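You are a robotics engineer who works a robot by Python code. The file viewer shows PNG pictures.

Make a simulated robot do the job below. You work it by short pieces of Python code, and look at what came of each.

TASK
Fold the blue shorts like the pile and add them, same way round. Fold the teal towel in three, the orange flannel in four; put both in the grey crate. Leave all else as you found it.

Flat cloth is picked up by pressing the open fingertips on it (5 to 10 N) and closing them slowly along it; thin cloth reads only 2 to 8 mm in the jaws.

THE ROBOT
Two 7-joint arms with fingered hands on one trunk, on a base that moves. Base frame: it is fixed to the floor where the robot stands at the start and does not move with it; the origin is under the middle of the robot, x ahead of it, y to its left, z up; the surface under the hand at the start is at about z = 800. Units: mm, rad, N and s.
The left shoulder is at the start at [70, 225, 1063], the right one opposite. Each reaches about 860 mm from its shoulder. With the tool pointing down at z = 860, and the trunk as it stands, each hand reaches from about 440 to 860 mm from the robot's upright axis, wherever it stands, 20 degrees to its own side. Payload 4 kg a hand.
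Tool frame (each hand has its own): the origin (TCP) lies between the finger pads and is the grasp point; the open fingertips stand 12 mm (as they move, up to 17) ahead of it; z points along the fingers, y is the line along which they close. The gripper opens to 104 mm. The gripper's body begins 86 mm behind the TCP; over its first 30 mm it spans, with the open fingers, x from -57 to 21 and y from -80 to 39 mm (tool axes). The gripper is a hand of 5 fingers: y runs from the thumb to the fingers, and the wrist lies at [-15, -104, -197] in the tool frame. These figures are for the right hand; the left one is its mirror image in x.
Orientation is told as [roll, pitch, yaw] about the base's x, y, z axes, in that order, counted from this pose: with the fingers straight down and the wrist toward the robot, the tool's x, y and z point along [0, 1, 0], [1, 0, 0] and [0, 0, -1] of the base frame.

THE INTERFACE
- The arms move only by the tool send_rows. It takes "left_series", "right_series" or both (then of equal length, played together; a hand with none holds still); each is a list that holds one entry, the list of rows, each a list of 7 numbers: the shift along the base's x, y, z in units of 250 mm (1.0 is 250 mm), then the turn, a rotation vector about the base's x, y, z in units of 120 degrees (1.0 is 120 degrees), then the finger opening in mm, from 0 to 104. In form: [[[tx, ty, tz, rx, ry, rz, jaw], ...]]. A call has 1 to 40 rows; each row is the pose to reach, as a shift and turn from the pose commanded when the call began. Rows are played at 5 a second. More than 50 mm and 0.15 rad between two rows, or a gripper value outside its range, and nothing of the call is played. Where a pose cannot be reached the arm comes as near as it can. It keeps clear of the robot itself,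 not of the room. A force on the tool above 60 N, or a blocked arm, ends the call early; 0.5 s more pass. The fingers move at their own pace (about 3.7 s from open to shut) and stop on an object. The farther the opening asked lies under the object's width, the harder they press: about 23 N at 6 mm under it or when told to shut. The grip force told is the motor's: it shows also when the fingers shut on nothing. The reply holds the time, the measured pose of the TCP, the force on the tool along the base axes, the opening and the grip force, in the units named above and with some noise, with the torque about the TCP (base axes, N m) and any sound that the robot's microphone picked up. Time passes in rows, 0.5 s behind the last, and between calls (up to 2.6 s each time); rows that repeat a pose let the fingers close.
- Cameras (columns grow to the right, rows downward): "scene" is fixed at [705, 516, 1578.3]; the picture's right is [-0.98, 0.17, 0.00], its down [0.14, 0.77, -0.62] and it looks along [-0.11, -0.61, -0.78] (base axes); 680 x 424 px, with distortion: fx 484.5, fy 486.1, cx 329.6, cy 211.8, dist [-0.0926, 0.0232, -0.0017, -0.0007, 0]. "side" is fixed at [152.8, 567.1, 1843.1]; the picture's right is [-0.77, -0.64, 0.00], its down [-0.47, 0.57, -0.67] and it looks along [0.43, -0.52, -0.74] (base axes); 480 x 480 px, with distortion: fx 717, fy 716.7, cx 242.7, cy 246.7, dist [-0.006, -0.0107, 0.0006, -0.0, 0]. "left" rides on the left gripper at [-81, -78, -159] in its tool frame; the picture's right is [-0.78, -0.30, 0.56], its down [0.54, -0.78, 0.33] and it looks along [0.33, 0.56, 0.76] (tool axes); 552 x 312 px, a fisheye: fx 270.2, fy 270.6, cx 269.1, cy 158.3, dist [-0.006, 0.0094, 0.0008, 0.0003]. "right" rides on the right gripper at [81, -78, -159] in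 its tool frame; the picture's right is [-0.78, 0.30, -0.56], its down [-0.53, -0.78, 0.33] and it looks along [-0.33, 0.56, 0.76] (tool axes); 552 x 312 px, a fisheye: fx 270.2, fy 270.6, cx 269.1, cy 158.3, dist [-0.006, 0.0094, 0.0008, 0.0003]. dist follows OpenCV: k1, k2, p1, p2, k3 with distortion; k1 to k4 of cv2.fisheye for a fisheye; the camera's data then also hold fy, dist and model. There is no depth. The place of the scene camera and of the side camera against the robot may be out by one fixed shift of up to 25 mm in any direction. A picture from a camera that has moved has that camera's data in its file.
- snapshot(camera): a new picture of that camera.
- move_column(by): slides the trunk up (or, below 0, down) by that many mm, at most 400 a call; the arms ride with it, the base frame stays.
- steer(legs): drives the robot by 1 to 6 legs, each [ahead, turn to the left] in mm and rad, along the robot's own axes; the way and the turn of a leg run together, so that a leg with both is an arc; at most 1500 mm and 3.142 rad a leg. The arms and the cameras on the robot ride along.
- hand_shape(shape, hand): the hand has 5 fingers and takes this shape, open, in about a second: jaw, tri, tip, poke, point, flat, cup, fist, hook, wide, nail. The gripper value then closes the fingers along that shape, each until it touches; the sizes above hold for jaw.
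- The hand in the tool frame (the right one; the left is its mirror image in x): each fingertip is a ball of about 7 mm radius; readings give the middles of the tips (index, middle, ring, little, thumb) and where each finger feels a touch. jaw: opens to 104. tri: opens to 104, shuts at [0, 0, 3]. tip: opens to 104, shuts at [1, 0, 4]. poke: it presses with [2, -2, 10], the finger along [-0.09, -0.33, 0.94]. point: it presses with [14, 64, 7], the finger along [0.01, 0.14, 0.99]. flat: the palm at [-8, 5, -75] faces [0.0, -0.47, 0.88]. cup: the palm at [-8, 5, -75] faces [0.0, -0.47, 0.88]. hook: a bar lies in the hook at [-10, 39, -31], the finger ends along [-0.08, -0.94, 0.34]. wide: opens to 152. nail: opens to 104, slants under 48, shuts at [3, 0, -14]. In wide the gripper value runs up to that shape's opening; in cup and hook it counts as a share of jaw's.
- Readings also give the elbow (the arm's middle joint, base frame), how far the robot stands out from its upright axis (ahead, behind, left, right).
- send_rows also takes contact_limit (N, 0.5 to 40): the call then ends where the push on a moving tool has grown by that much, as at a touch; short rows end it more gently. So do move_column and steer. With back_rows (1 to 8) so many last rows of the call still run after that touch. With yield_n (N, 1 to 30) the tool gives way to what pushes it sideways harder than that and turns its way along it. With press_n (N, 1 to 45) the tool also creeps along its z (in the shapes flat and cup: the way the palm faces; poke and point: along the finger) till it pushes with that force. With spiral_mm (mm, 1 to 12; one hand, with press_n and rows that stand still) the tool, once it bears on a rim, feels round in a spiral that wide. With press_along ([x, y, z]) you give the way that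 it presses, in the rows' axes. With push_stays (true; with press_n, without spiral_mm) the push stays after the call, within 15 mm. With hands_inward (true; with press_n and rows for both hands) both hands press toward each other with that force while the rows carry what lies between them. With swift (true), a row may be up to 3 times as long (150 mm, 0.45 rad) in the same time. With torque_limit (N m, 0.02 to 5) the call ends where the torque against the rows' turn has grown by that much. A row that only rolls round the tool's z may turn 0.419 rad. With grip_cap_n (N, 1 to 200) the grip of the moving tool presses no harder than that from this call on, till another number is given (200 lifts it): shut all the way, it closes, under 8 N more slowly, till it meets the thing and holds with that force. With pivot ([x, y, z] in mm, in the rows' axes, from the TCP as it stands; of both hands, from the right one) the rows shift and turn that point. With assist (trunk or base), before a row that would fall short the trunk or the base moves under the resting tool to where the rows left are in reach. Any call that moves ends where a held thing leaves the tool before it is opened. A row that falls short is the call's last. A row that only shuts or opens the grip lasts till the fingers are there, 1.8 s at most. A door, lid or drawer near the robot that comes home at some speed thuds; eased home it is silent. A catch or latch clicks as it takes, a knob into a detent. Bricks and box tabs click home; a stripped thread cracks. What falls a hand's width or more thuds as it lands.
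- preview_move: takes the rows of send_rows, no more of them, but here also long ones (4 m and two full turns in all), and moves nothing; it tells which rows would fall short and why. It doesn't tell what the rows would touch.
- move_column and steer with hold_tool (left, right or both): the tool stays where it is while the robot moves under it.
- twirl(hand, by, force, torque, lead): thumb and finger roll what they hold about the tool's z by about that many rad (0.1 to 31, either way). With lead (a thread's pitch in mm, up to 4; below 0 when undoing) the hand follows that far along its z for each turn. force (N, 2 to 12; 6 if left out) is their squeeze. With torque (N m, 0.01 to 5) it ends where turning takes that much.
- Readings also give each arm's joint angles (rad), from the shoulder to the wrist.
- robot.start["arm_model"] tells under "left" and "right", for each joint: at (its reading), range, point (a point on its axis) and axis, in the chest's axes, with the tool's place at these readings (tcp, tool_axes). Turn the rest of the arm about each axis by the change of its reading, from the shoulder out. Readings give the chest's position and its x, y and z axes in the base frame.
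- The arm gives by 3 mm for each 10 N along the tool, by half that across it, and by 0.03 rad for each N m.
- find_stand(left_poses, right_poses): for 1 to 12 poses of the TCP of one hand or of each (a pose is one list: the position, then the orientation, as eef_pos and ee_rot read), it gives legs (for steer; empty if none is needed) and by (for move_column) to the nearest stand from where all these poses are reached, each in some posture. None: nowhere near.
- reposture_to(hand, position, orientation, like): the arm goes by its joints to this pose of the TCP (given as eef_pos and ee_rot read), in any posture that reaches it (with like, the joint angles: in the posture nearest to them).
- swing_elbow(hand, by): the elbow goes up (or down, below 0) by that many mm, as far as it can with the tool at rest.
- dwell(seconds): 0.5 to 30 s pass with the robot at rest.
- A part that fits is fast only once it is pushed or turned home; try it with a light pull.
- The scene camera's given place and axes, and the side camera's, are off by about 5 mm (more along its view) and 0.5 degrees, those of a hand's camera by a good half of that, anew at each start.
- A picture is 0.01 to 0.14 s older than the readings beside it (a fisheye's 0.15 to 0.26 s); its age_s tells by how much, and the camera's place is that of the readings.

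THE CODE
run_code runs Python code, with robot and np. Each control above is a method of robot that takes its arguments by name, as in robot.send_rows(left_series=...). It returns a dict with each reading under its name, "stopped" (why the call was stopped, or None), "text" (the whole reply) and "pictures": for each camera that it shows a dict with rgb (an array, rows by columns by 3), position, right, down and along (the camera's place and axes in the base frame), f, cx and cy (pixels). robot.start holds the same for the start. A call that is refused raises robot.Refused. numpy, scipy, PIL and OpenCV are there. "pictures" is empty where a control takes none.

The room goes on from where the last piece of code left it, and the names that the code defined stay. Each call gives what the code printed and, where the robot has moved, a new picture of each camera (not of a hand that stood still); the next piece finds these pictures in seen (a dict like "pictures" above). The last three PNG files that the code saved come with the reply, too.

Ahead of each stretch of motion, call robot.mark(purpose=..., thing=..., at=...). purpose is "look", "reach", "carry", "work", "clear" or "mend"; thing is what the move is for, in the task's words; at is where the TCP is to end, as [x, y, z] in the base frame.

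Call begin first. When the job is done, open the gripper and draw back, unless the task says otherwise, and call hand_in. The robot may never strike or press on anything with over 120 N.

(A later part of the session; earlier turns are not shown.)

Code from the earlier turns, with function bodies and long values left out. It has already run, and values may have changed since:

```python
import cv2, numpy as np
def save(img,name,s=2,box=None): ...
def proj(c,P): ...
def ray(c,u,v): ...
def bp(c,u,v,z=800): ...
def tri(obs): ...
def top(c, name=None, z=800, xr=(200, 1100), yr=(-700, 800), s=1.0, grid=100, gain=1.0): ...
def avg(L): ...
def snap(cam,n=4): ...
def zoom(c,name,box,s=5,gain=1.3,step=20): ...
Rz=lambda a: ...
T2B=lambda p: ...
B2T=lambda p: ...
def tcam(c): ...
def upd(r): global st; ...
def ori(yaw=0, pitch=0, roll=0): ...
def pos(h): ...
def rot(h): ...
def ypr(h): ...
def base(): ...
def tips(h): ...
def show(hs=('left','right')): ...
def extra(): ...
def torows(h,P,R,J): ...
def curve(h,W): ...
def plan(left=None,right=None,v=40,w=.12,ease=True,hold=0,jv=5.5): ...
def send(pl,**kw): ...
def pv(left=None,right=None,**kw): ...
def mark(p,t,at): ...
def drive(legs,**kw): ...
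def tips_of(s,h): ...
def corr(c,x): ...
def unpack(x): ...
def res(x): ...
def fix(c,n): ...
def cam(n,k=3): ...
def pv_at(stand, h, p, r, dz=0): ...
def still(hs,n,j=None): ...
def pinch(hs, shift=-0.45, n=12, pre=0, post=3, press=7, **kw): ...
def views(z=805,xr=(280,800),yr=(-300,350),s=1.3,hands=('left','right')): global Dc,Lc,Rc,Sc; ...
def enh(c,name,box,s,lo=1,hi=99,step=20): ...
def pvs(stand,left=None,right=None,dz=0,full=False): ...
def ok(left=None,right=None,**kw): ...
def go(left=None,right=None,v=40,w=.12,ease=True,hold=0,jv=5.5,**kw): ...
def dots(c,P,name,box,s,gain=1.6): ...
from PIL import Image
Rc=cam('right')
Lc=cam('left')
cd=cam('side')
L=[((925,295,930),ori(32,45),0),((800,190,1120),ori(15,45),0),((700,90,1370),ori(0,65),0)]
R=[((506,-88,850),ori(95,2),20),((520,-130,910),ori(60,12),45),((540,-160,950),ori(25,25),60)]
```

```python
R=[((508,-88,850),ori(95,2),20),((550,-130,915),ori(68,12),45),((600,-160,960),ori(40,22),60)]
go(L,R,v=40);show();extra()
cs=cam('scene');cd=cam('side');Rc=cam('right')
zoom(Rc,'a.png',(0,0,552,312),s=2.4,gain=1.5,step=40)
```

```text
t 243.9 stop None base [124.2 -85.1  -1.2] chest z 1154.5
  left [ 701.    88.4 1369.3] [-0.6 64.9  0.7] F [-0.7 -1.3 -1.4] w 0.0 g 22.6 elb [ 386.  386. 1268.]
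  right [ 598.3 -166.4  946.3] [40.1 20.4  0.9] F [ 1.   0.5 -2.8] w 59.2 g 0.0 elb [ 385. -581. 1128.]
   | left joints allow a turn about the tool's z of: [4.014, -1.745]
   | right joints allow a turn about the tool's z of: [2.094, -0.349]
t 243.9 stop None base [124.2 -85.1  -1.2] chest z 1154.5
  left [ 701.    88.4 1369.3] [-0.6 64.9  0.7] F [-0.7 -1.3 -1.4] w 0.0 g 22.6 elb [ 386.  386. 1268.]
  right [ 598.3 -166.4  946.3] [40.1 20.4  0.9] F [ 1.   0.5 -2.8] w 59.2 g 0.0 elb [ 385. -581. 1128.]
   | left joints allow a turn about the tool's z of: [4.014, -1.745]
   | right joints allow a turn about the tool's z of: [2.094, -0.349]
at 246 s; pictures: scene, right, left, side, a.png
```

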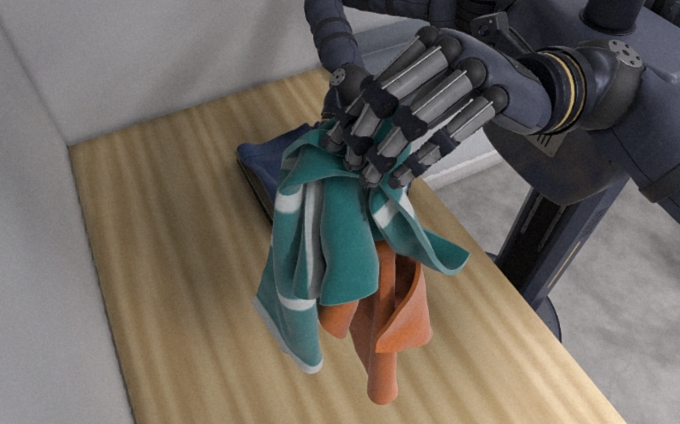

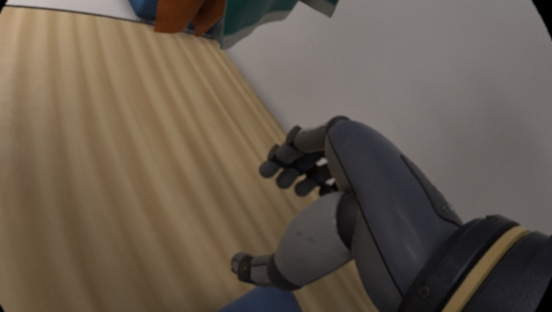

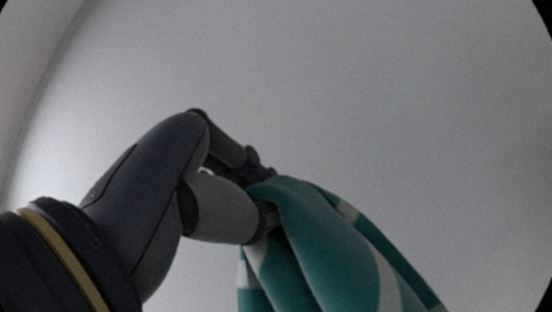

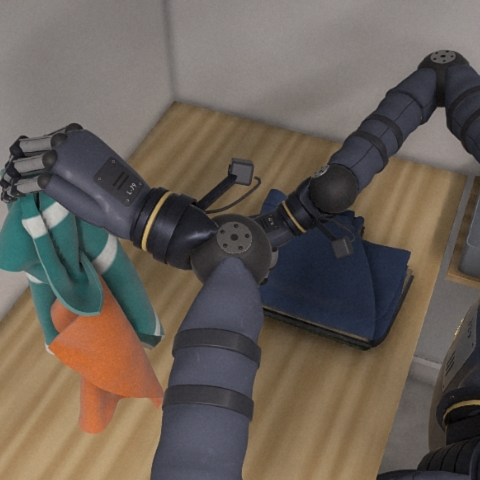

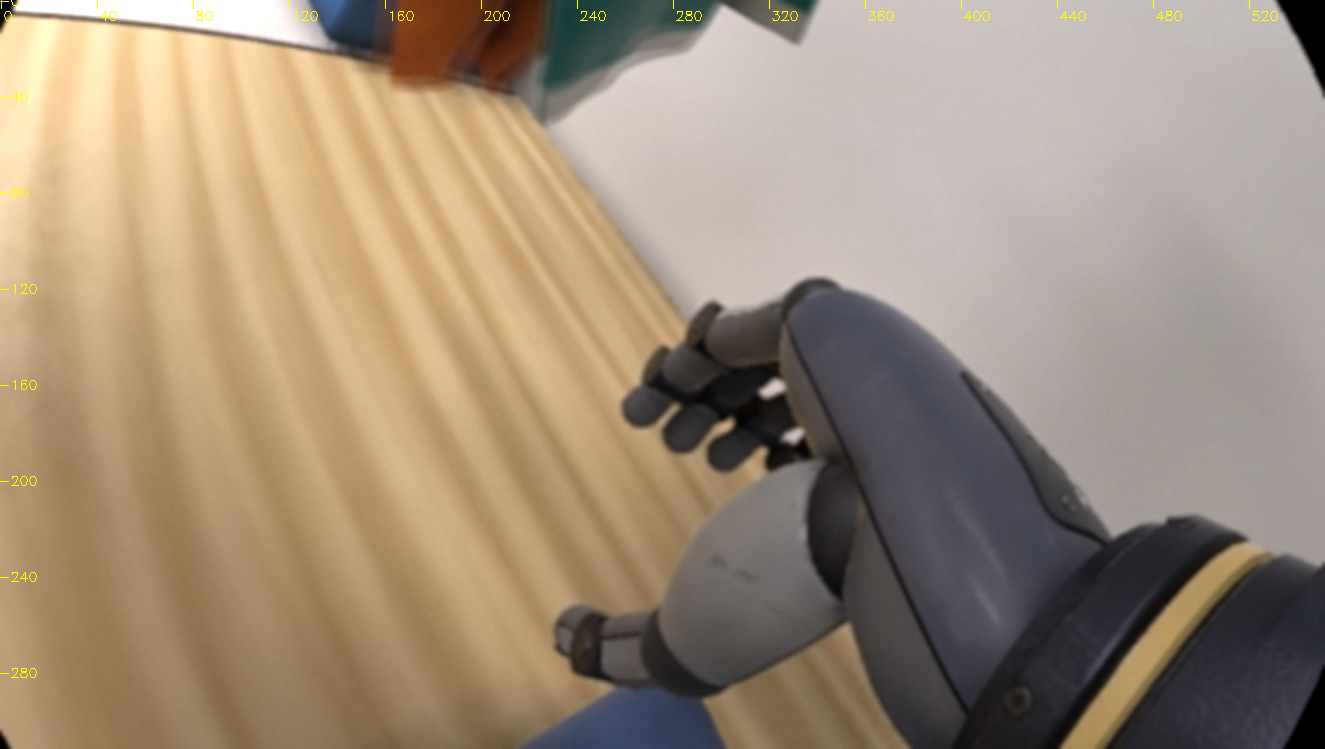

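```python
cs=cam('scene',1);cd=cam('side',1);Rc=cam('right',1)
zoom(cs,'a.png',(230,110,490,424),s=3.5,gain=1.4)
zoom(cd,'b.png',(0,180,200,450),s=4,gain=1.4)
zoom(Rc,'c.png',(130,0,370,80),s=5,gain=1.6,step=20)
```

```text
at 247 s; pictures: a.png, b.png, c.png
```

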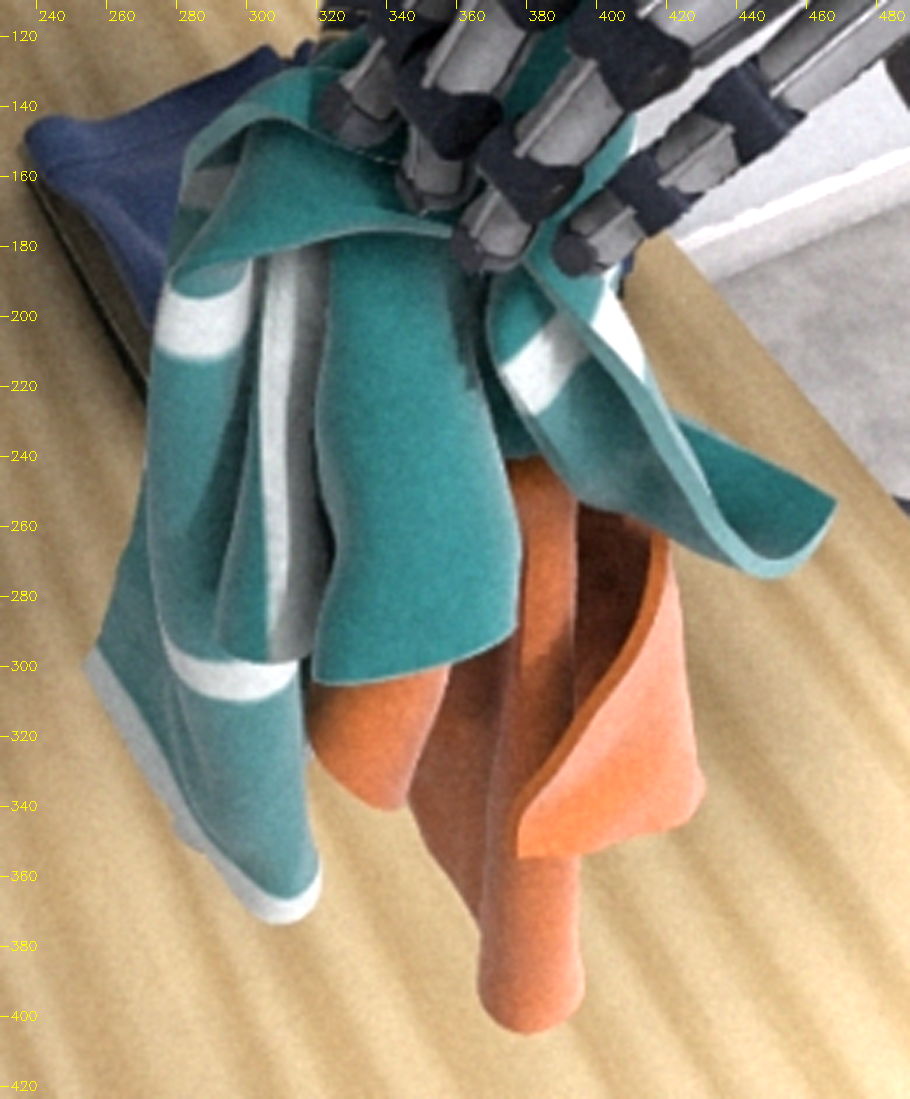

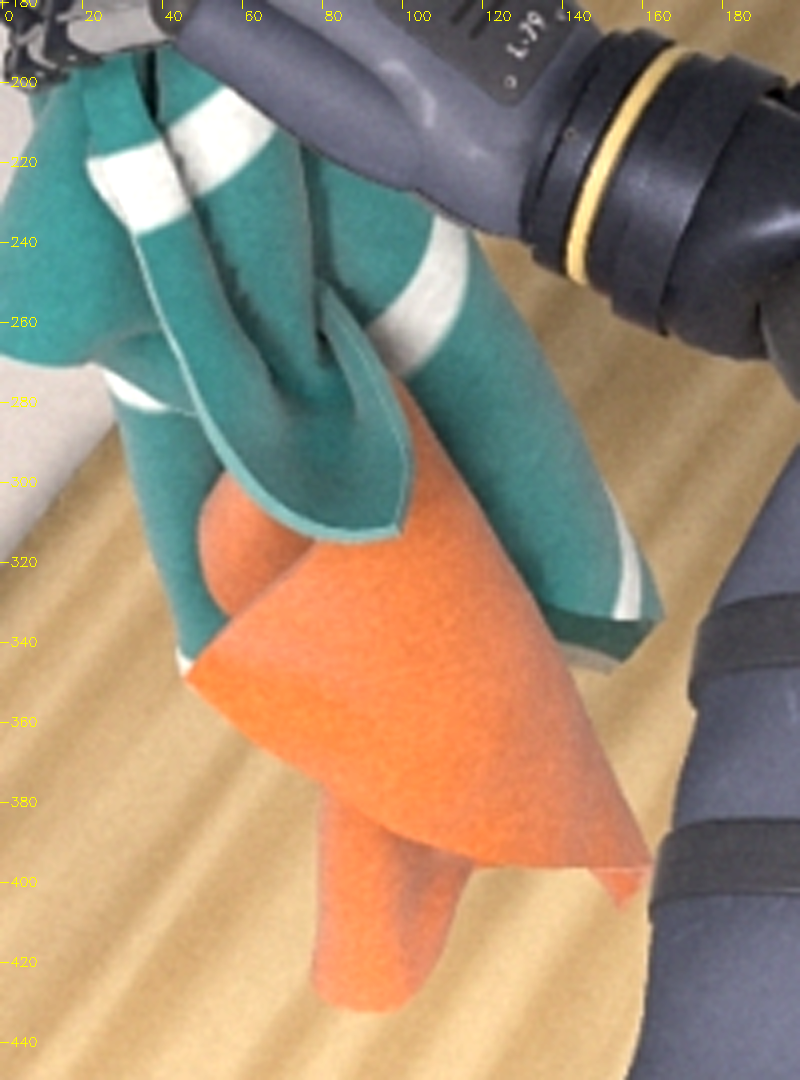

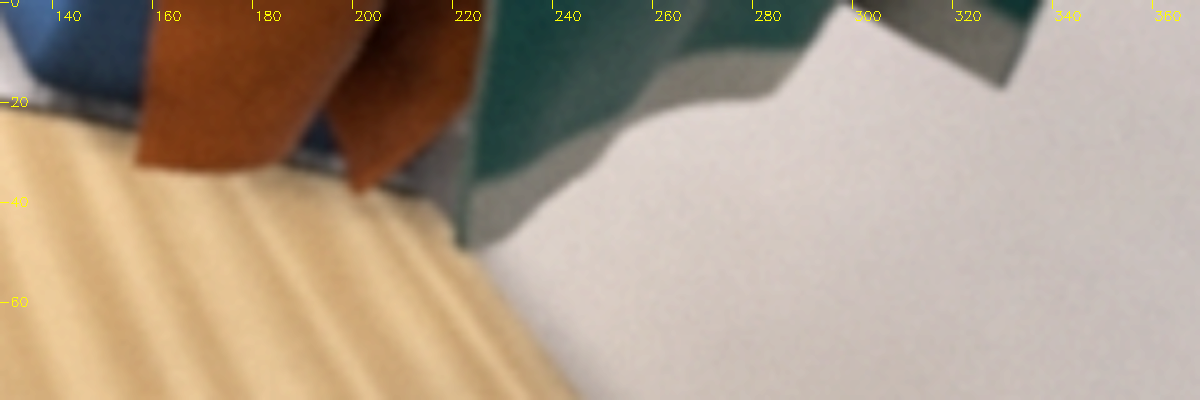

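```python
for nm,obs in dict(c1=[(Rc,222,49),(cd,153,347)],c1s=[(Rc,222,49),(cs,286,353)],c2=[(Rc,330,17),(cs,254,298)],c2d=[(Rc,330,17),(cd,165,333)],c2e=[(cs,254,298),(cd,165,333)],fold=[(cs,308,373),(cd,45,348)],A=[(cs,468,253),(cd,99,312)],fl=[(cs,378,354),(cd,46,349)]).items():
    p,e=tri(obs);print(nm,p.round(0),np.round(e,1))
ims=[]
for i in range(3):
    r=cam('right',1);ims.append(zoom(r,None,(130,0,370,80),s=4,gain=1.6,step=20))
Image.fromarray(np.vstack(ims)).save('a.png')
cs=cam('scene',4);cd=cam('side',4)
zoom(cs,'b.png',(230,230,350,400),s=6,gain=1.4);zoom(cd,'c.png',(100,250,190,370),s=8,gain=1.5,step=10)
```

```text
c1 [652.   0. 971.] [0.9 0.9]
c1s [733.  43. 945.] [23.6 23.6]
c2 [ 768.   -6. 1067.] [0.1 0.1]
c2d [ 647.  -33. 1042.] [45.5 45.5]
c2e [ 738. -179.  739.] [11.1 11.1]
fold [ 748.  103. 1054.] [0.2 0.2]
A [ 610.  142. 1252.] [0.2 0.2]
fl [ 693.  151. 1148.] [0.1 0.1]
at 247 s; pictures: a.png, b.png, c.png
```

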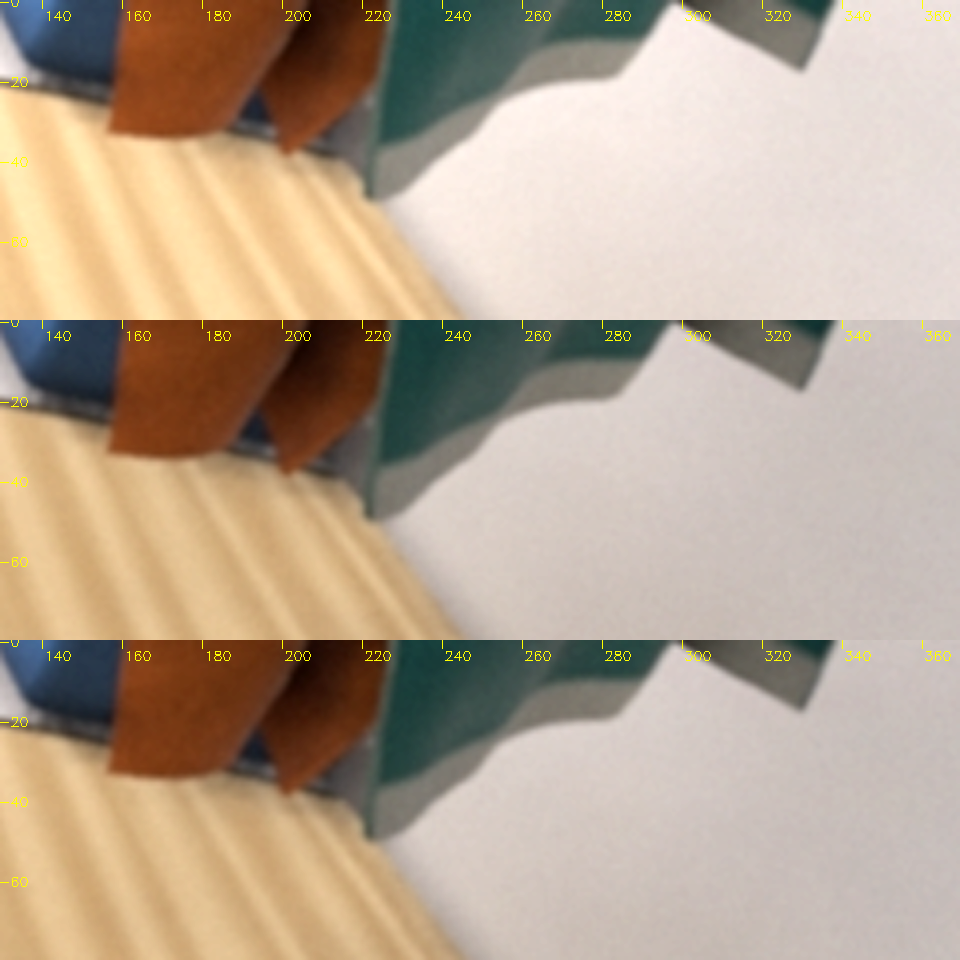

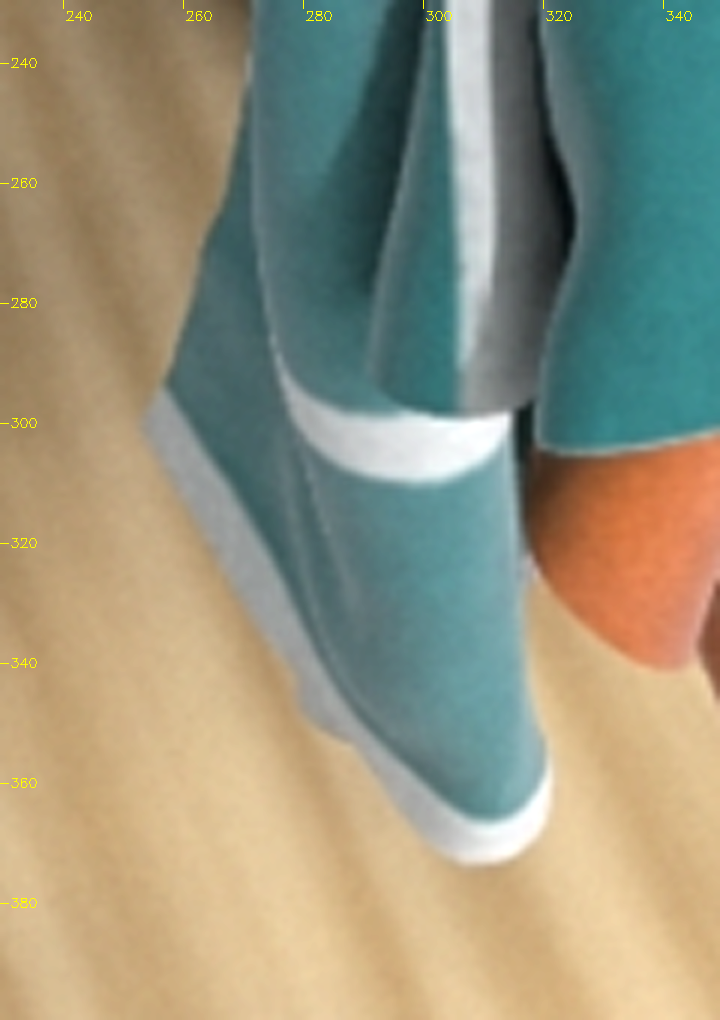

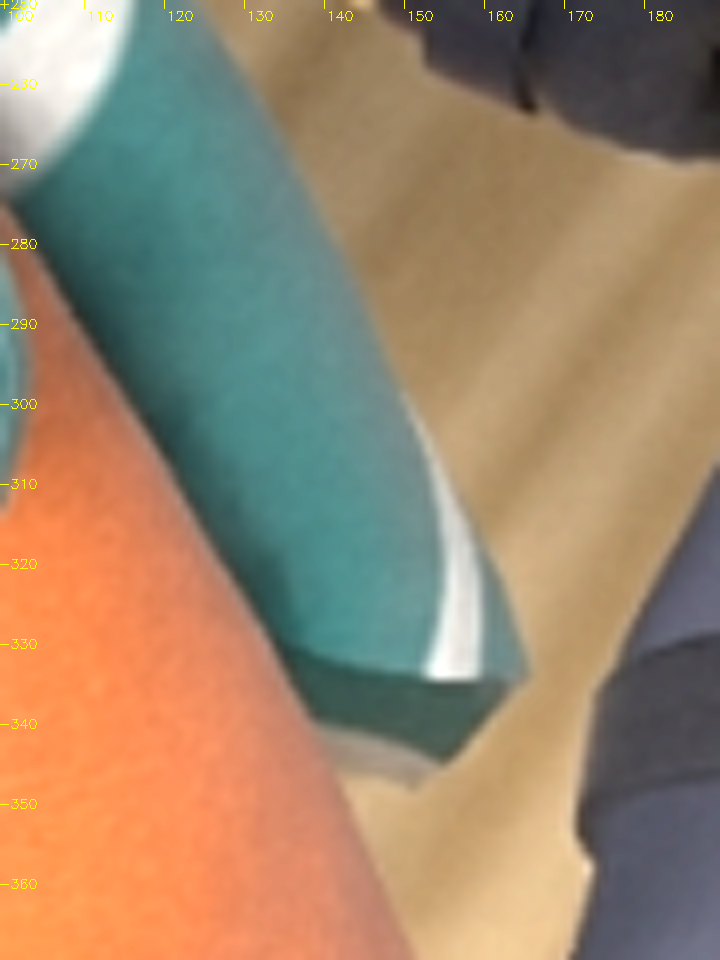

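```python
L=[((735,45,1300),ori(35,55),0),((745,10,1205),ori(62,45),0),((660,60,1040),ori(62,35),0),((555,125,900),ori(62,20),0),((520,145,850),ori(62,10),0)]
pv(L,None,v=28,w=.08)
```

```text
33 rows: every row is in reach
left fingertips at the last pose, as now bent (base frame): [[463.0, 300.0, 846.0], [445.0, 295.0, 849.0], [427.0, 296.0, 850.0], [413.0, 300.0, 862.0], [467.0, 283.0, 847.0]]
at 247 s; pictures: scene, side
```

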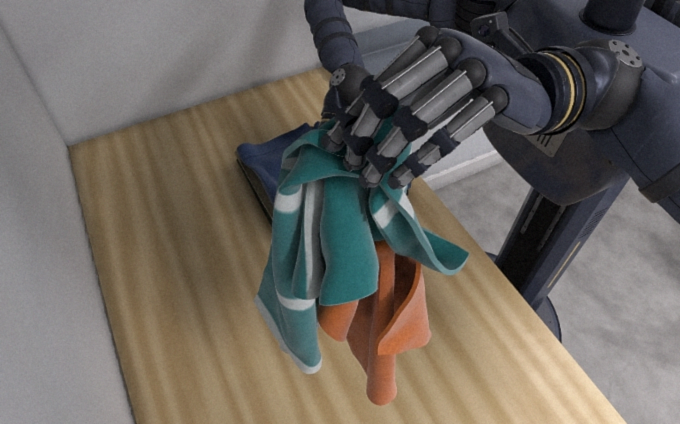

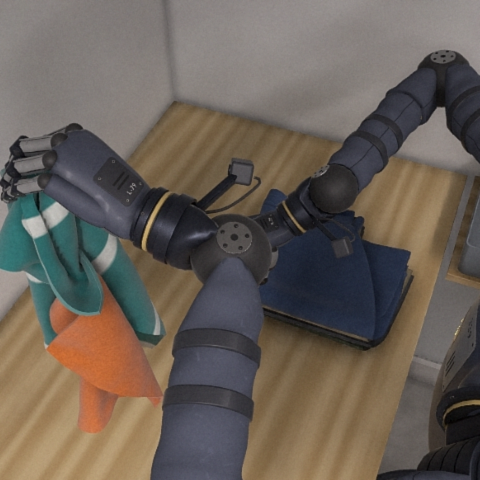

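```python
R=[((640,-210,955),ori(30,20),60),((690,-260,960),ori(15,16),60),((720,-275,960),ori(5,14),60),((735,-270,960),ori(0,12),60),((740,-265,960),ori(0,12),60)]
mark('carry','teal towel',(520,145,850))
go(L,R,v=28,w=.08);show()
views(z=808,xr=(380,980),yr=(-280,280),s=1.25)
```

```text
t 254.4 stop None base [124.2 -85.1  -1.2] chest z 1154.1
  left [518.9 145.7 849.3] [62.2 10.2  0.3] F [ 0.8 -1.1  0.9] w 0.0 g 22.4 elb [ 496.  272. 1213.]
  right [ 739.9 -264.7  960.2] [-0.1 12.2 -0.1] F [ 0.4 -1.  -0.3] w 59.2 g 0.1 elb [ 430. -542. 1147.]
   | left joints allow a turn about the tool's z of: [0.698, -0.175]
   | right joints allow a turn about the tool's z of: [2.094, -3.665]
t 254.4 stop None base [124.2 -85.1  -1.2] chest z 1154.1
  left [518.9 145.7 849.3] [62.2 10.2  0.3] F [ 0.8 -1.1  0.9] w 0.0 g 22.4 elb [ 496.  272. 1213.]
  right [ 739.9 -264.7  960.2] [-0.1 12.2 -0.1] F [ 0.4 -1.  -0.3] w 59.2 g 0.1 elb [ 430. -542. 1147.]
at 254 s; pictures: scene, right, left, side, a.png, b.png
```

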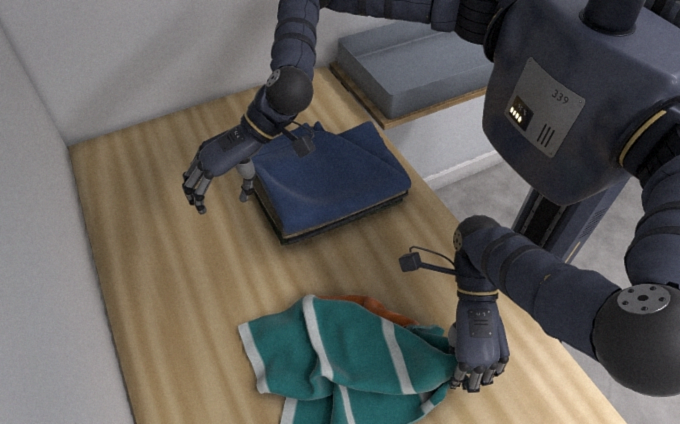

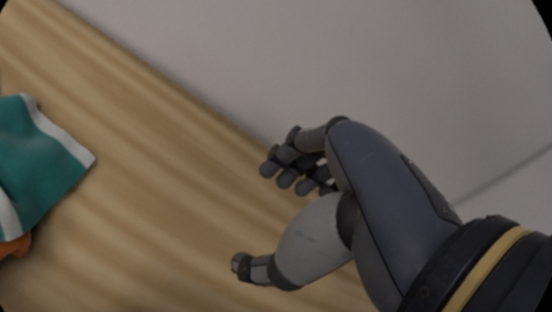

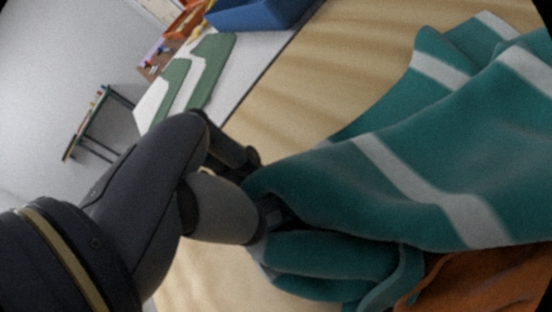

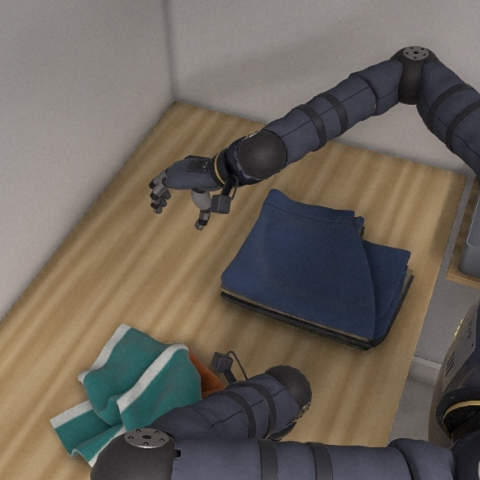

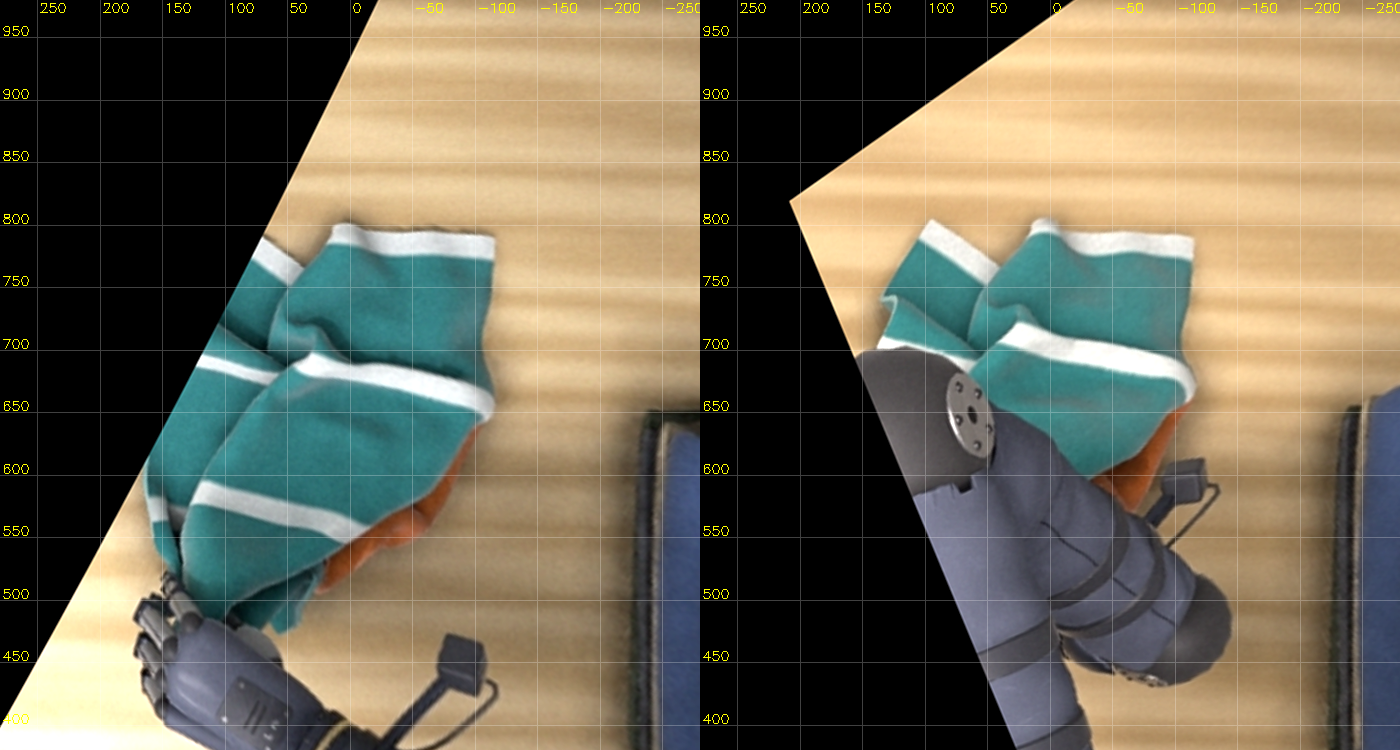

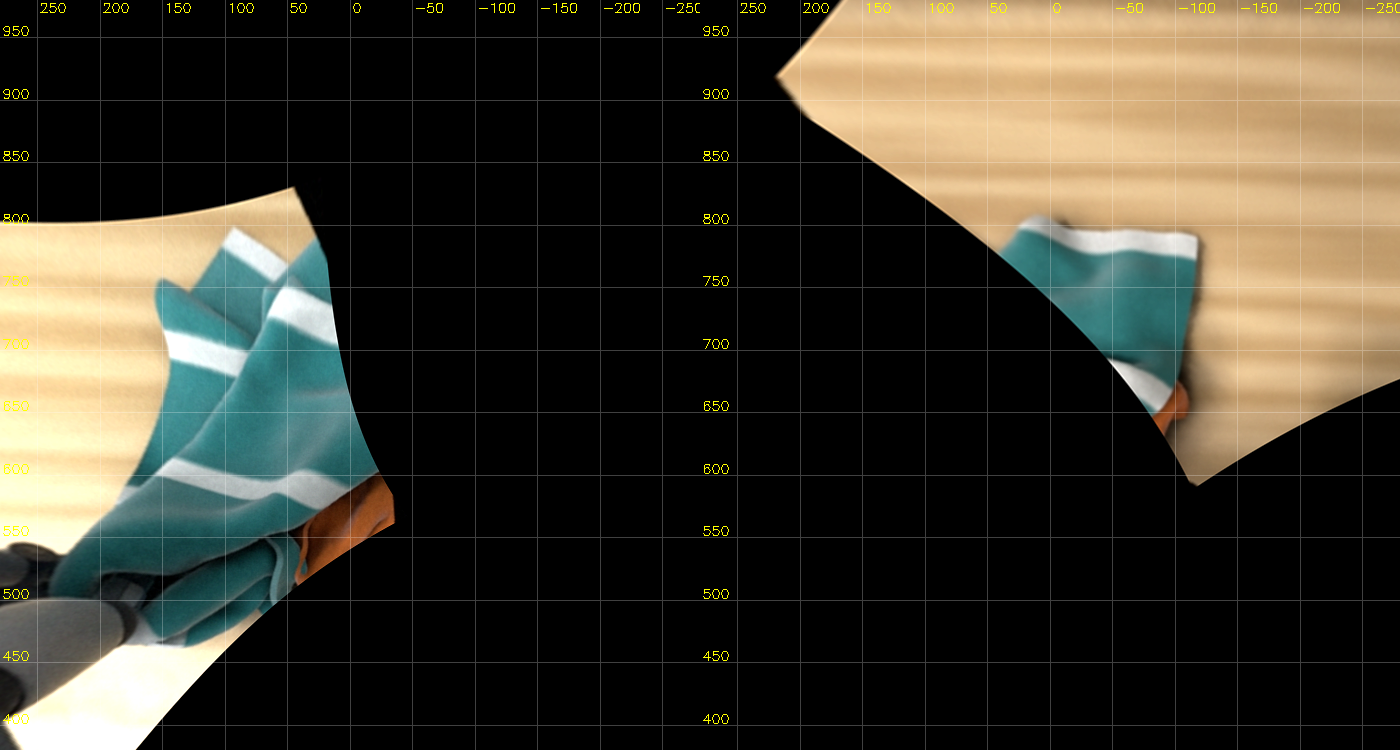

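```python
mark('reach','teal towel',(770,0,835))
L=[((519,146,848),ori(62,10),35),((520,150,900),ori(58,10),56),((640,135,945),ori(15,8),56),((765,91,885),ori(-28,3),56),((771,88,835),ori(-32,0),56)]
R=[((742,-258,958),ori(0,12),60),((750,-225,950),ori(0,10),58),((760,-160,925),ori(-2,6),56),((768,-98,875),ori(-3,2),56),((769,-93,835),ori(-3,0),56)]
go(L,R,v=40);show()
views(z=805,xr=(640,900),yr=(-180,180),s=1.9)
```

```text
t 260.5 stop None base [124.2 -85.1  -1.2] chest z 1154.9
  left [772.1  88.2 835.1] [-31.9  -0.1  -0.4] F [1.3 0.  1.1] w 55.7 g 0.1 elb [ 471.  326. 1170.]
  right [768.2 -92.8 835. ] [-2.9 -0.1  0. ] F [-0.6  0.2 -0.3] w 56.5 g 0.0 elb [ 512. -368. 1090.]
   | left joints allow a turn about the tool's z of: [0.0, 0.0]
   | right joints allow a turn about the tool's z of: [1.222, -1.745]
t 260.5 stop None base [124.2 -85.1  -1.2] chest z 1154.9
  left [772.1  88.2 835.1] [-31.9  -0.1  -0.4] F [1.3 0.  1.1] w 55.7 g 0.1 elb [ 471.  326. 1170.]
  right [768.2 -92.8 835. ] [-2.9 -0.1  0. ] F [-0.6  0.2 -0.3] w 56.5 g 0.0 elb [ 512. -368. 1090.]
at 261 s; pictures: scene, right, left, side, a.png, b.png
```

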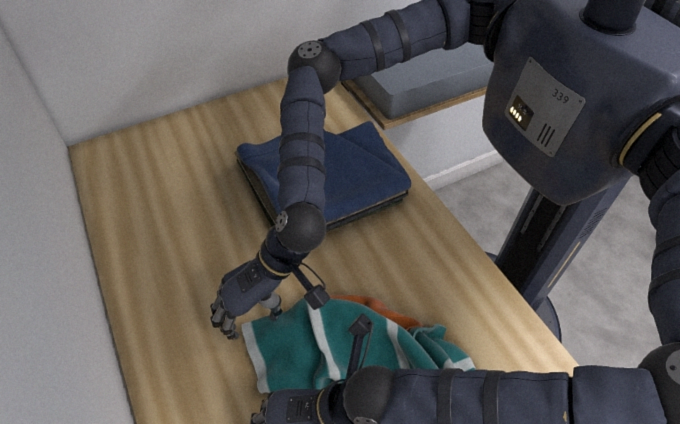

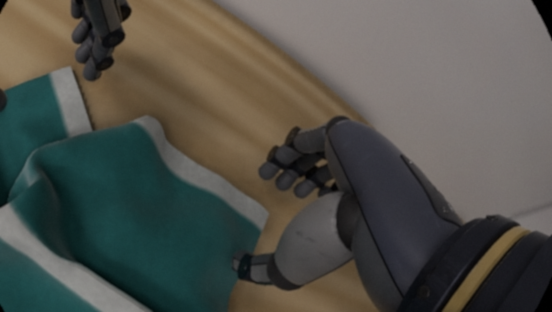

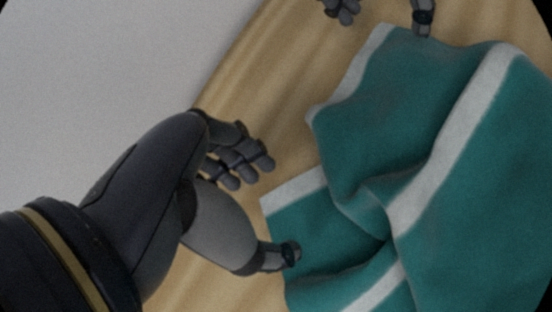

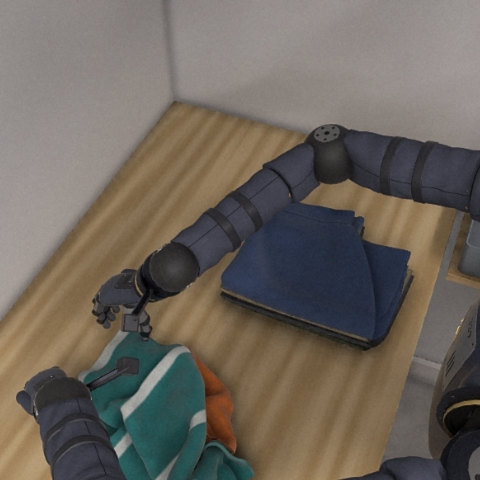

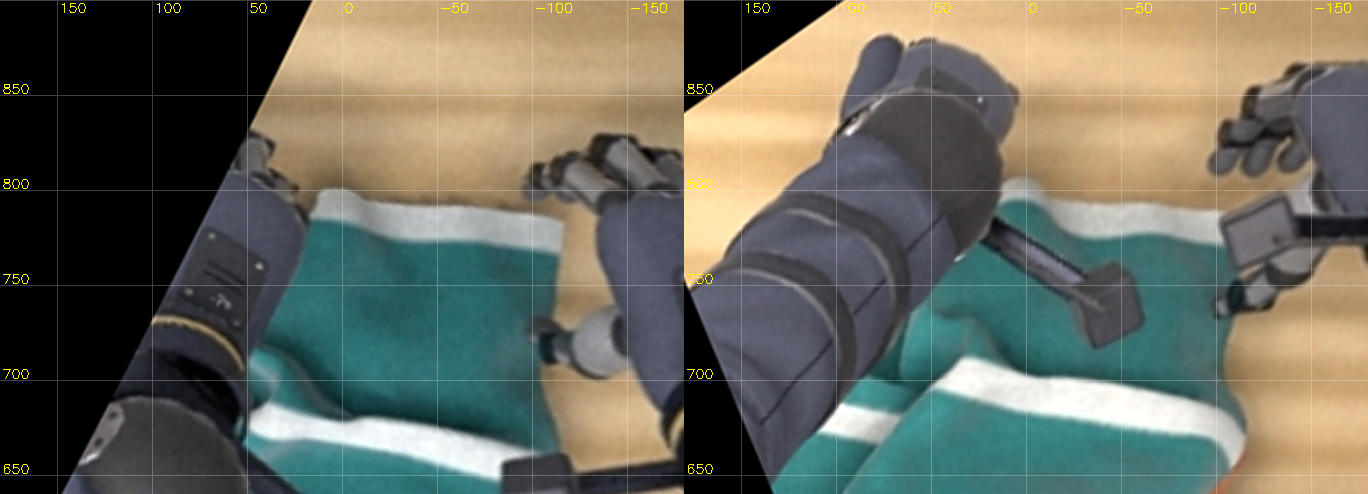

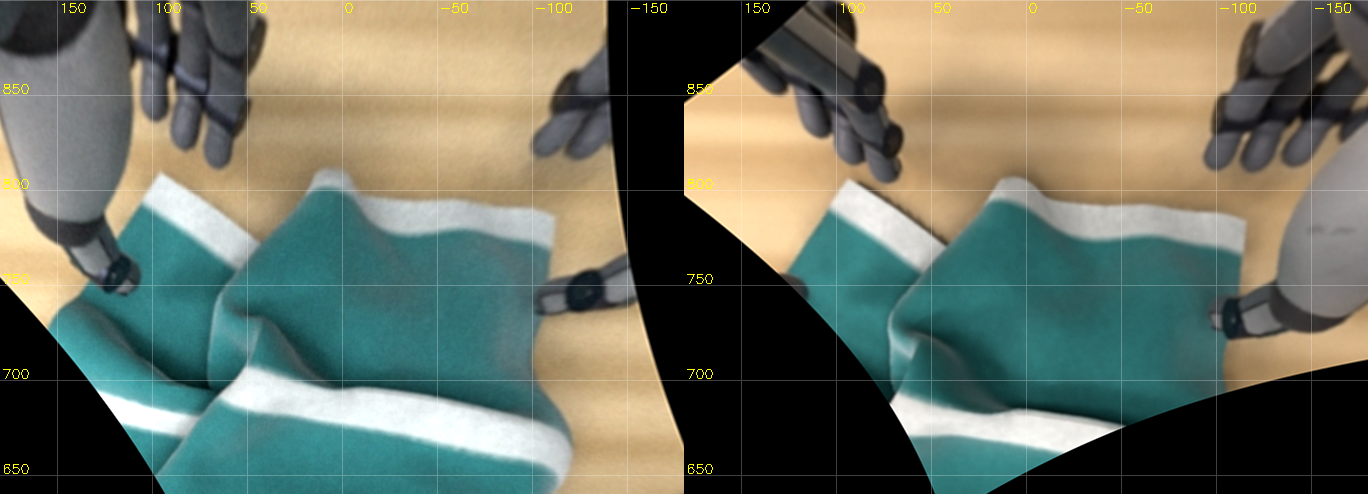

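```python
mark('work','teal towel',(760,0,812))
go([((776,87,814),ori(-33,-1),56)],[((767,-89,814),ori(-4,-1),56)],v=12)
pinch(['left','right'],shift=-0.35,n=11,pre=1,press=7)
Lc=cam('left');Rc=cam('right')
Image.fromarray(np.hstack([zoom(Lc,None,(180,110,380,290),s=3.5,gain=1.7,step=40),zoom(Rc,None,(160,110,360,290),s=3.5,gain=1.7,step=40)])).save('a.png')
```

```text
t 261.9 stop None base [124.2 -85.1  -1.2] chest z 1154.9
  left [775.5  86.3 814.8] [-33.2  -0.8   0.2] F [ 1.3 -0.3  1.7] w 55.7 g 0.0 elb [ 477.  318. 1157.]
  right [767.4 -89.1 814.5] [-4.2 -0.9 -0.2] F [-1.1 -0.1  1.3] w 56.1 g 0.1 elb [ 511. -358. 1078.]
   | left joints allow a turn about the tool's z of: [0.0, 0.0]
   | right joints allow a turn about the tool's z of: [1.047, -1.745]
t 265.4 stop None base [124.2 -85.1  -1.1] chest z 1154.9
  left [760.7  96.6 813.4] [-33.2  -0.4   0.2] F [ 2.4 -1.3  7.8] w 8.8 g 23.2 elb [ 466.  332. 1158.]
  right [749.2 -87.7 813. ] [-4.3 -0.2  0.1] F [2.7 0.7 8.8] w 9.2 g 23.2 elb [ 508. -366. 1074.]
   | left_mean force: [2.77, -1.68, 8.08]
   | left_touch: [[-10.7, 14.0, 11.7], -, -, -, -]
   | right_mean force: [3.0, 1.05, 8.55]
   | left joints allow a turn about the tool's z of: [0.0, 0.0]
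   | right joints allow a turn about the tool's z of: [1.222, -1.92]
left [[769.0, 83.0, 809.0], [778.0, 99.0, 809.0], [782.0, 116.0, 814.0], [792.0, 128.0, 826.0], [757.0, 97.0, 813.0]]
right [[765.0, -84.0, 808.0], [761.0, -100.0, 809.0], [754.0, -115.0, 811.0], [755.0, -130.0, 825.0], [747.0, -87.0, 814.0]]
at 265 s; pictures: scene, right, left, side, a.png
```

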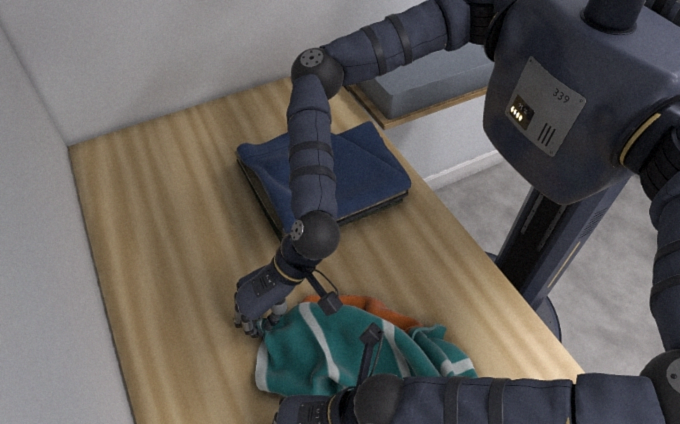

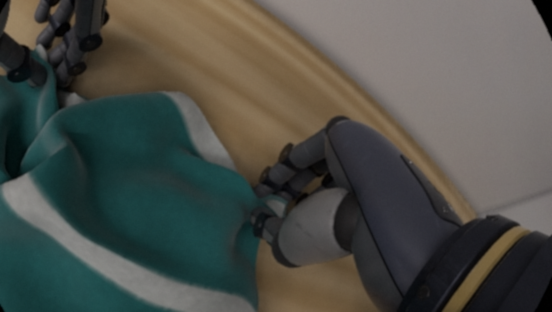

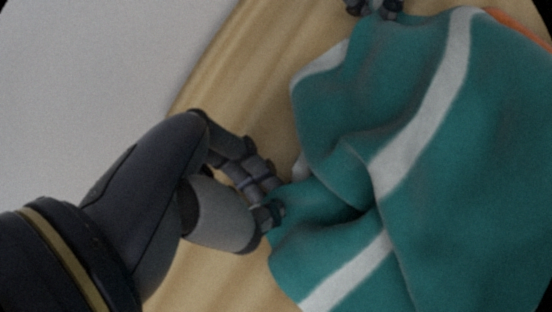

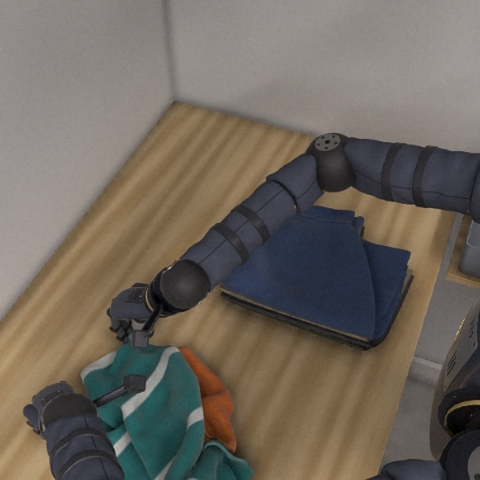

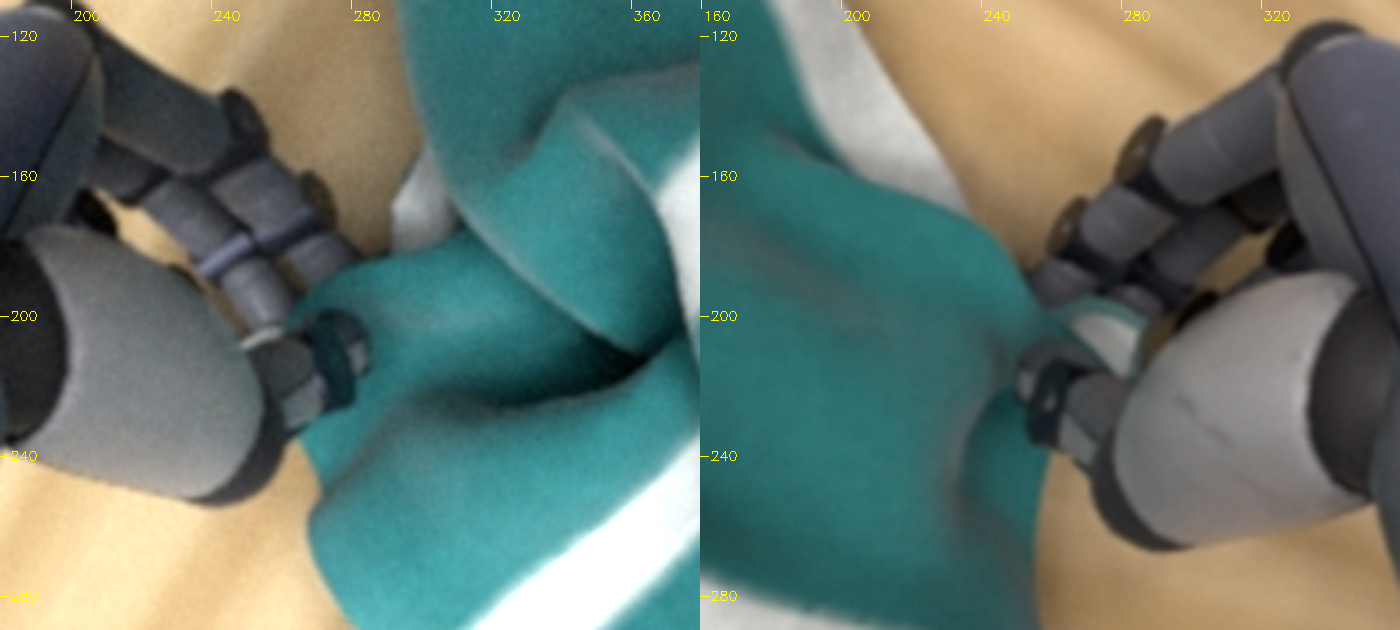

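```python
mark('carry','teal towel',(640,10,1370))
L=[((758,100,850),ori(-28,3),0),((725,128,1020),ori(-12,22),0),((640,140,1370),ori(-8,55),0)]
R=[((750,-90,850),ori(-3,3),0),((725,-108,1020),ori(6,22),0),((640,-120,1370),ori(8,55),0)]
go(L,R,v=38,hold=1);show();extra()
cs=cam('scene');cd=cam('side')
zoom(cs,'a.png',(150,0,560,424),s=2.4,gain=1.4);zoom(cd,'b.png',(0,0,320,480),s=2.2,gain=1.4)
```

```text
t 269.4 stop None base [124.2 -85.1  -1.2] chest z 1154.1
  left [ 639.5  141.4 1364.6] [-7.4 54.4 -0.8] F [ 0.6 -1.  -1.9] w 5.1 g 23.1 elb [ 299.  435. 1254.]
  right [ 638.6 -120.6 1364.6] [ 8.2 54.4 -0.5] F [ 6.3 -1.6 -2.7] w 7.7 g 23.4 elb [ 442. -463. 1310.]
   | left joints allow a turn about the tool's z of: [3.665, -2.094]
   | right joints allow a turn about the tool's z of: [1.745, -4.014]
t 269.4 stop None base [124.2 -85.1  -1.2] chest z 1154.1
  left [ 639.5  141.4 1364.6] [-7.4 54.4 -0.8] F [ 0.6 -1.  -1.9] w 5.1 g 23.1 elb [ 299.  435. 1254.]
  right [ 638.6 -120.6 1364.6] [ 8.2 54.4 -0.5] F [ 6.3 -1.6 -2.7] w 7.7 g 23.4 elb [ 442. -463. 1310.]
   | left joints allow a turn about the tool's z of: [3.665, -2.094]
   | right joints allow a turn about the tool's z of: [1.745, -4.014]
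at 271 s; pictures: scene, right, left, side, a.png, b.png
```

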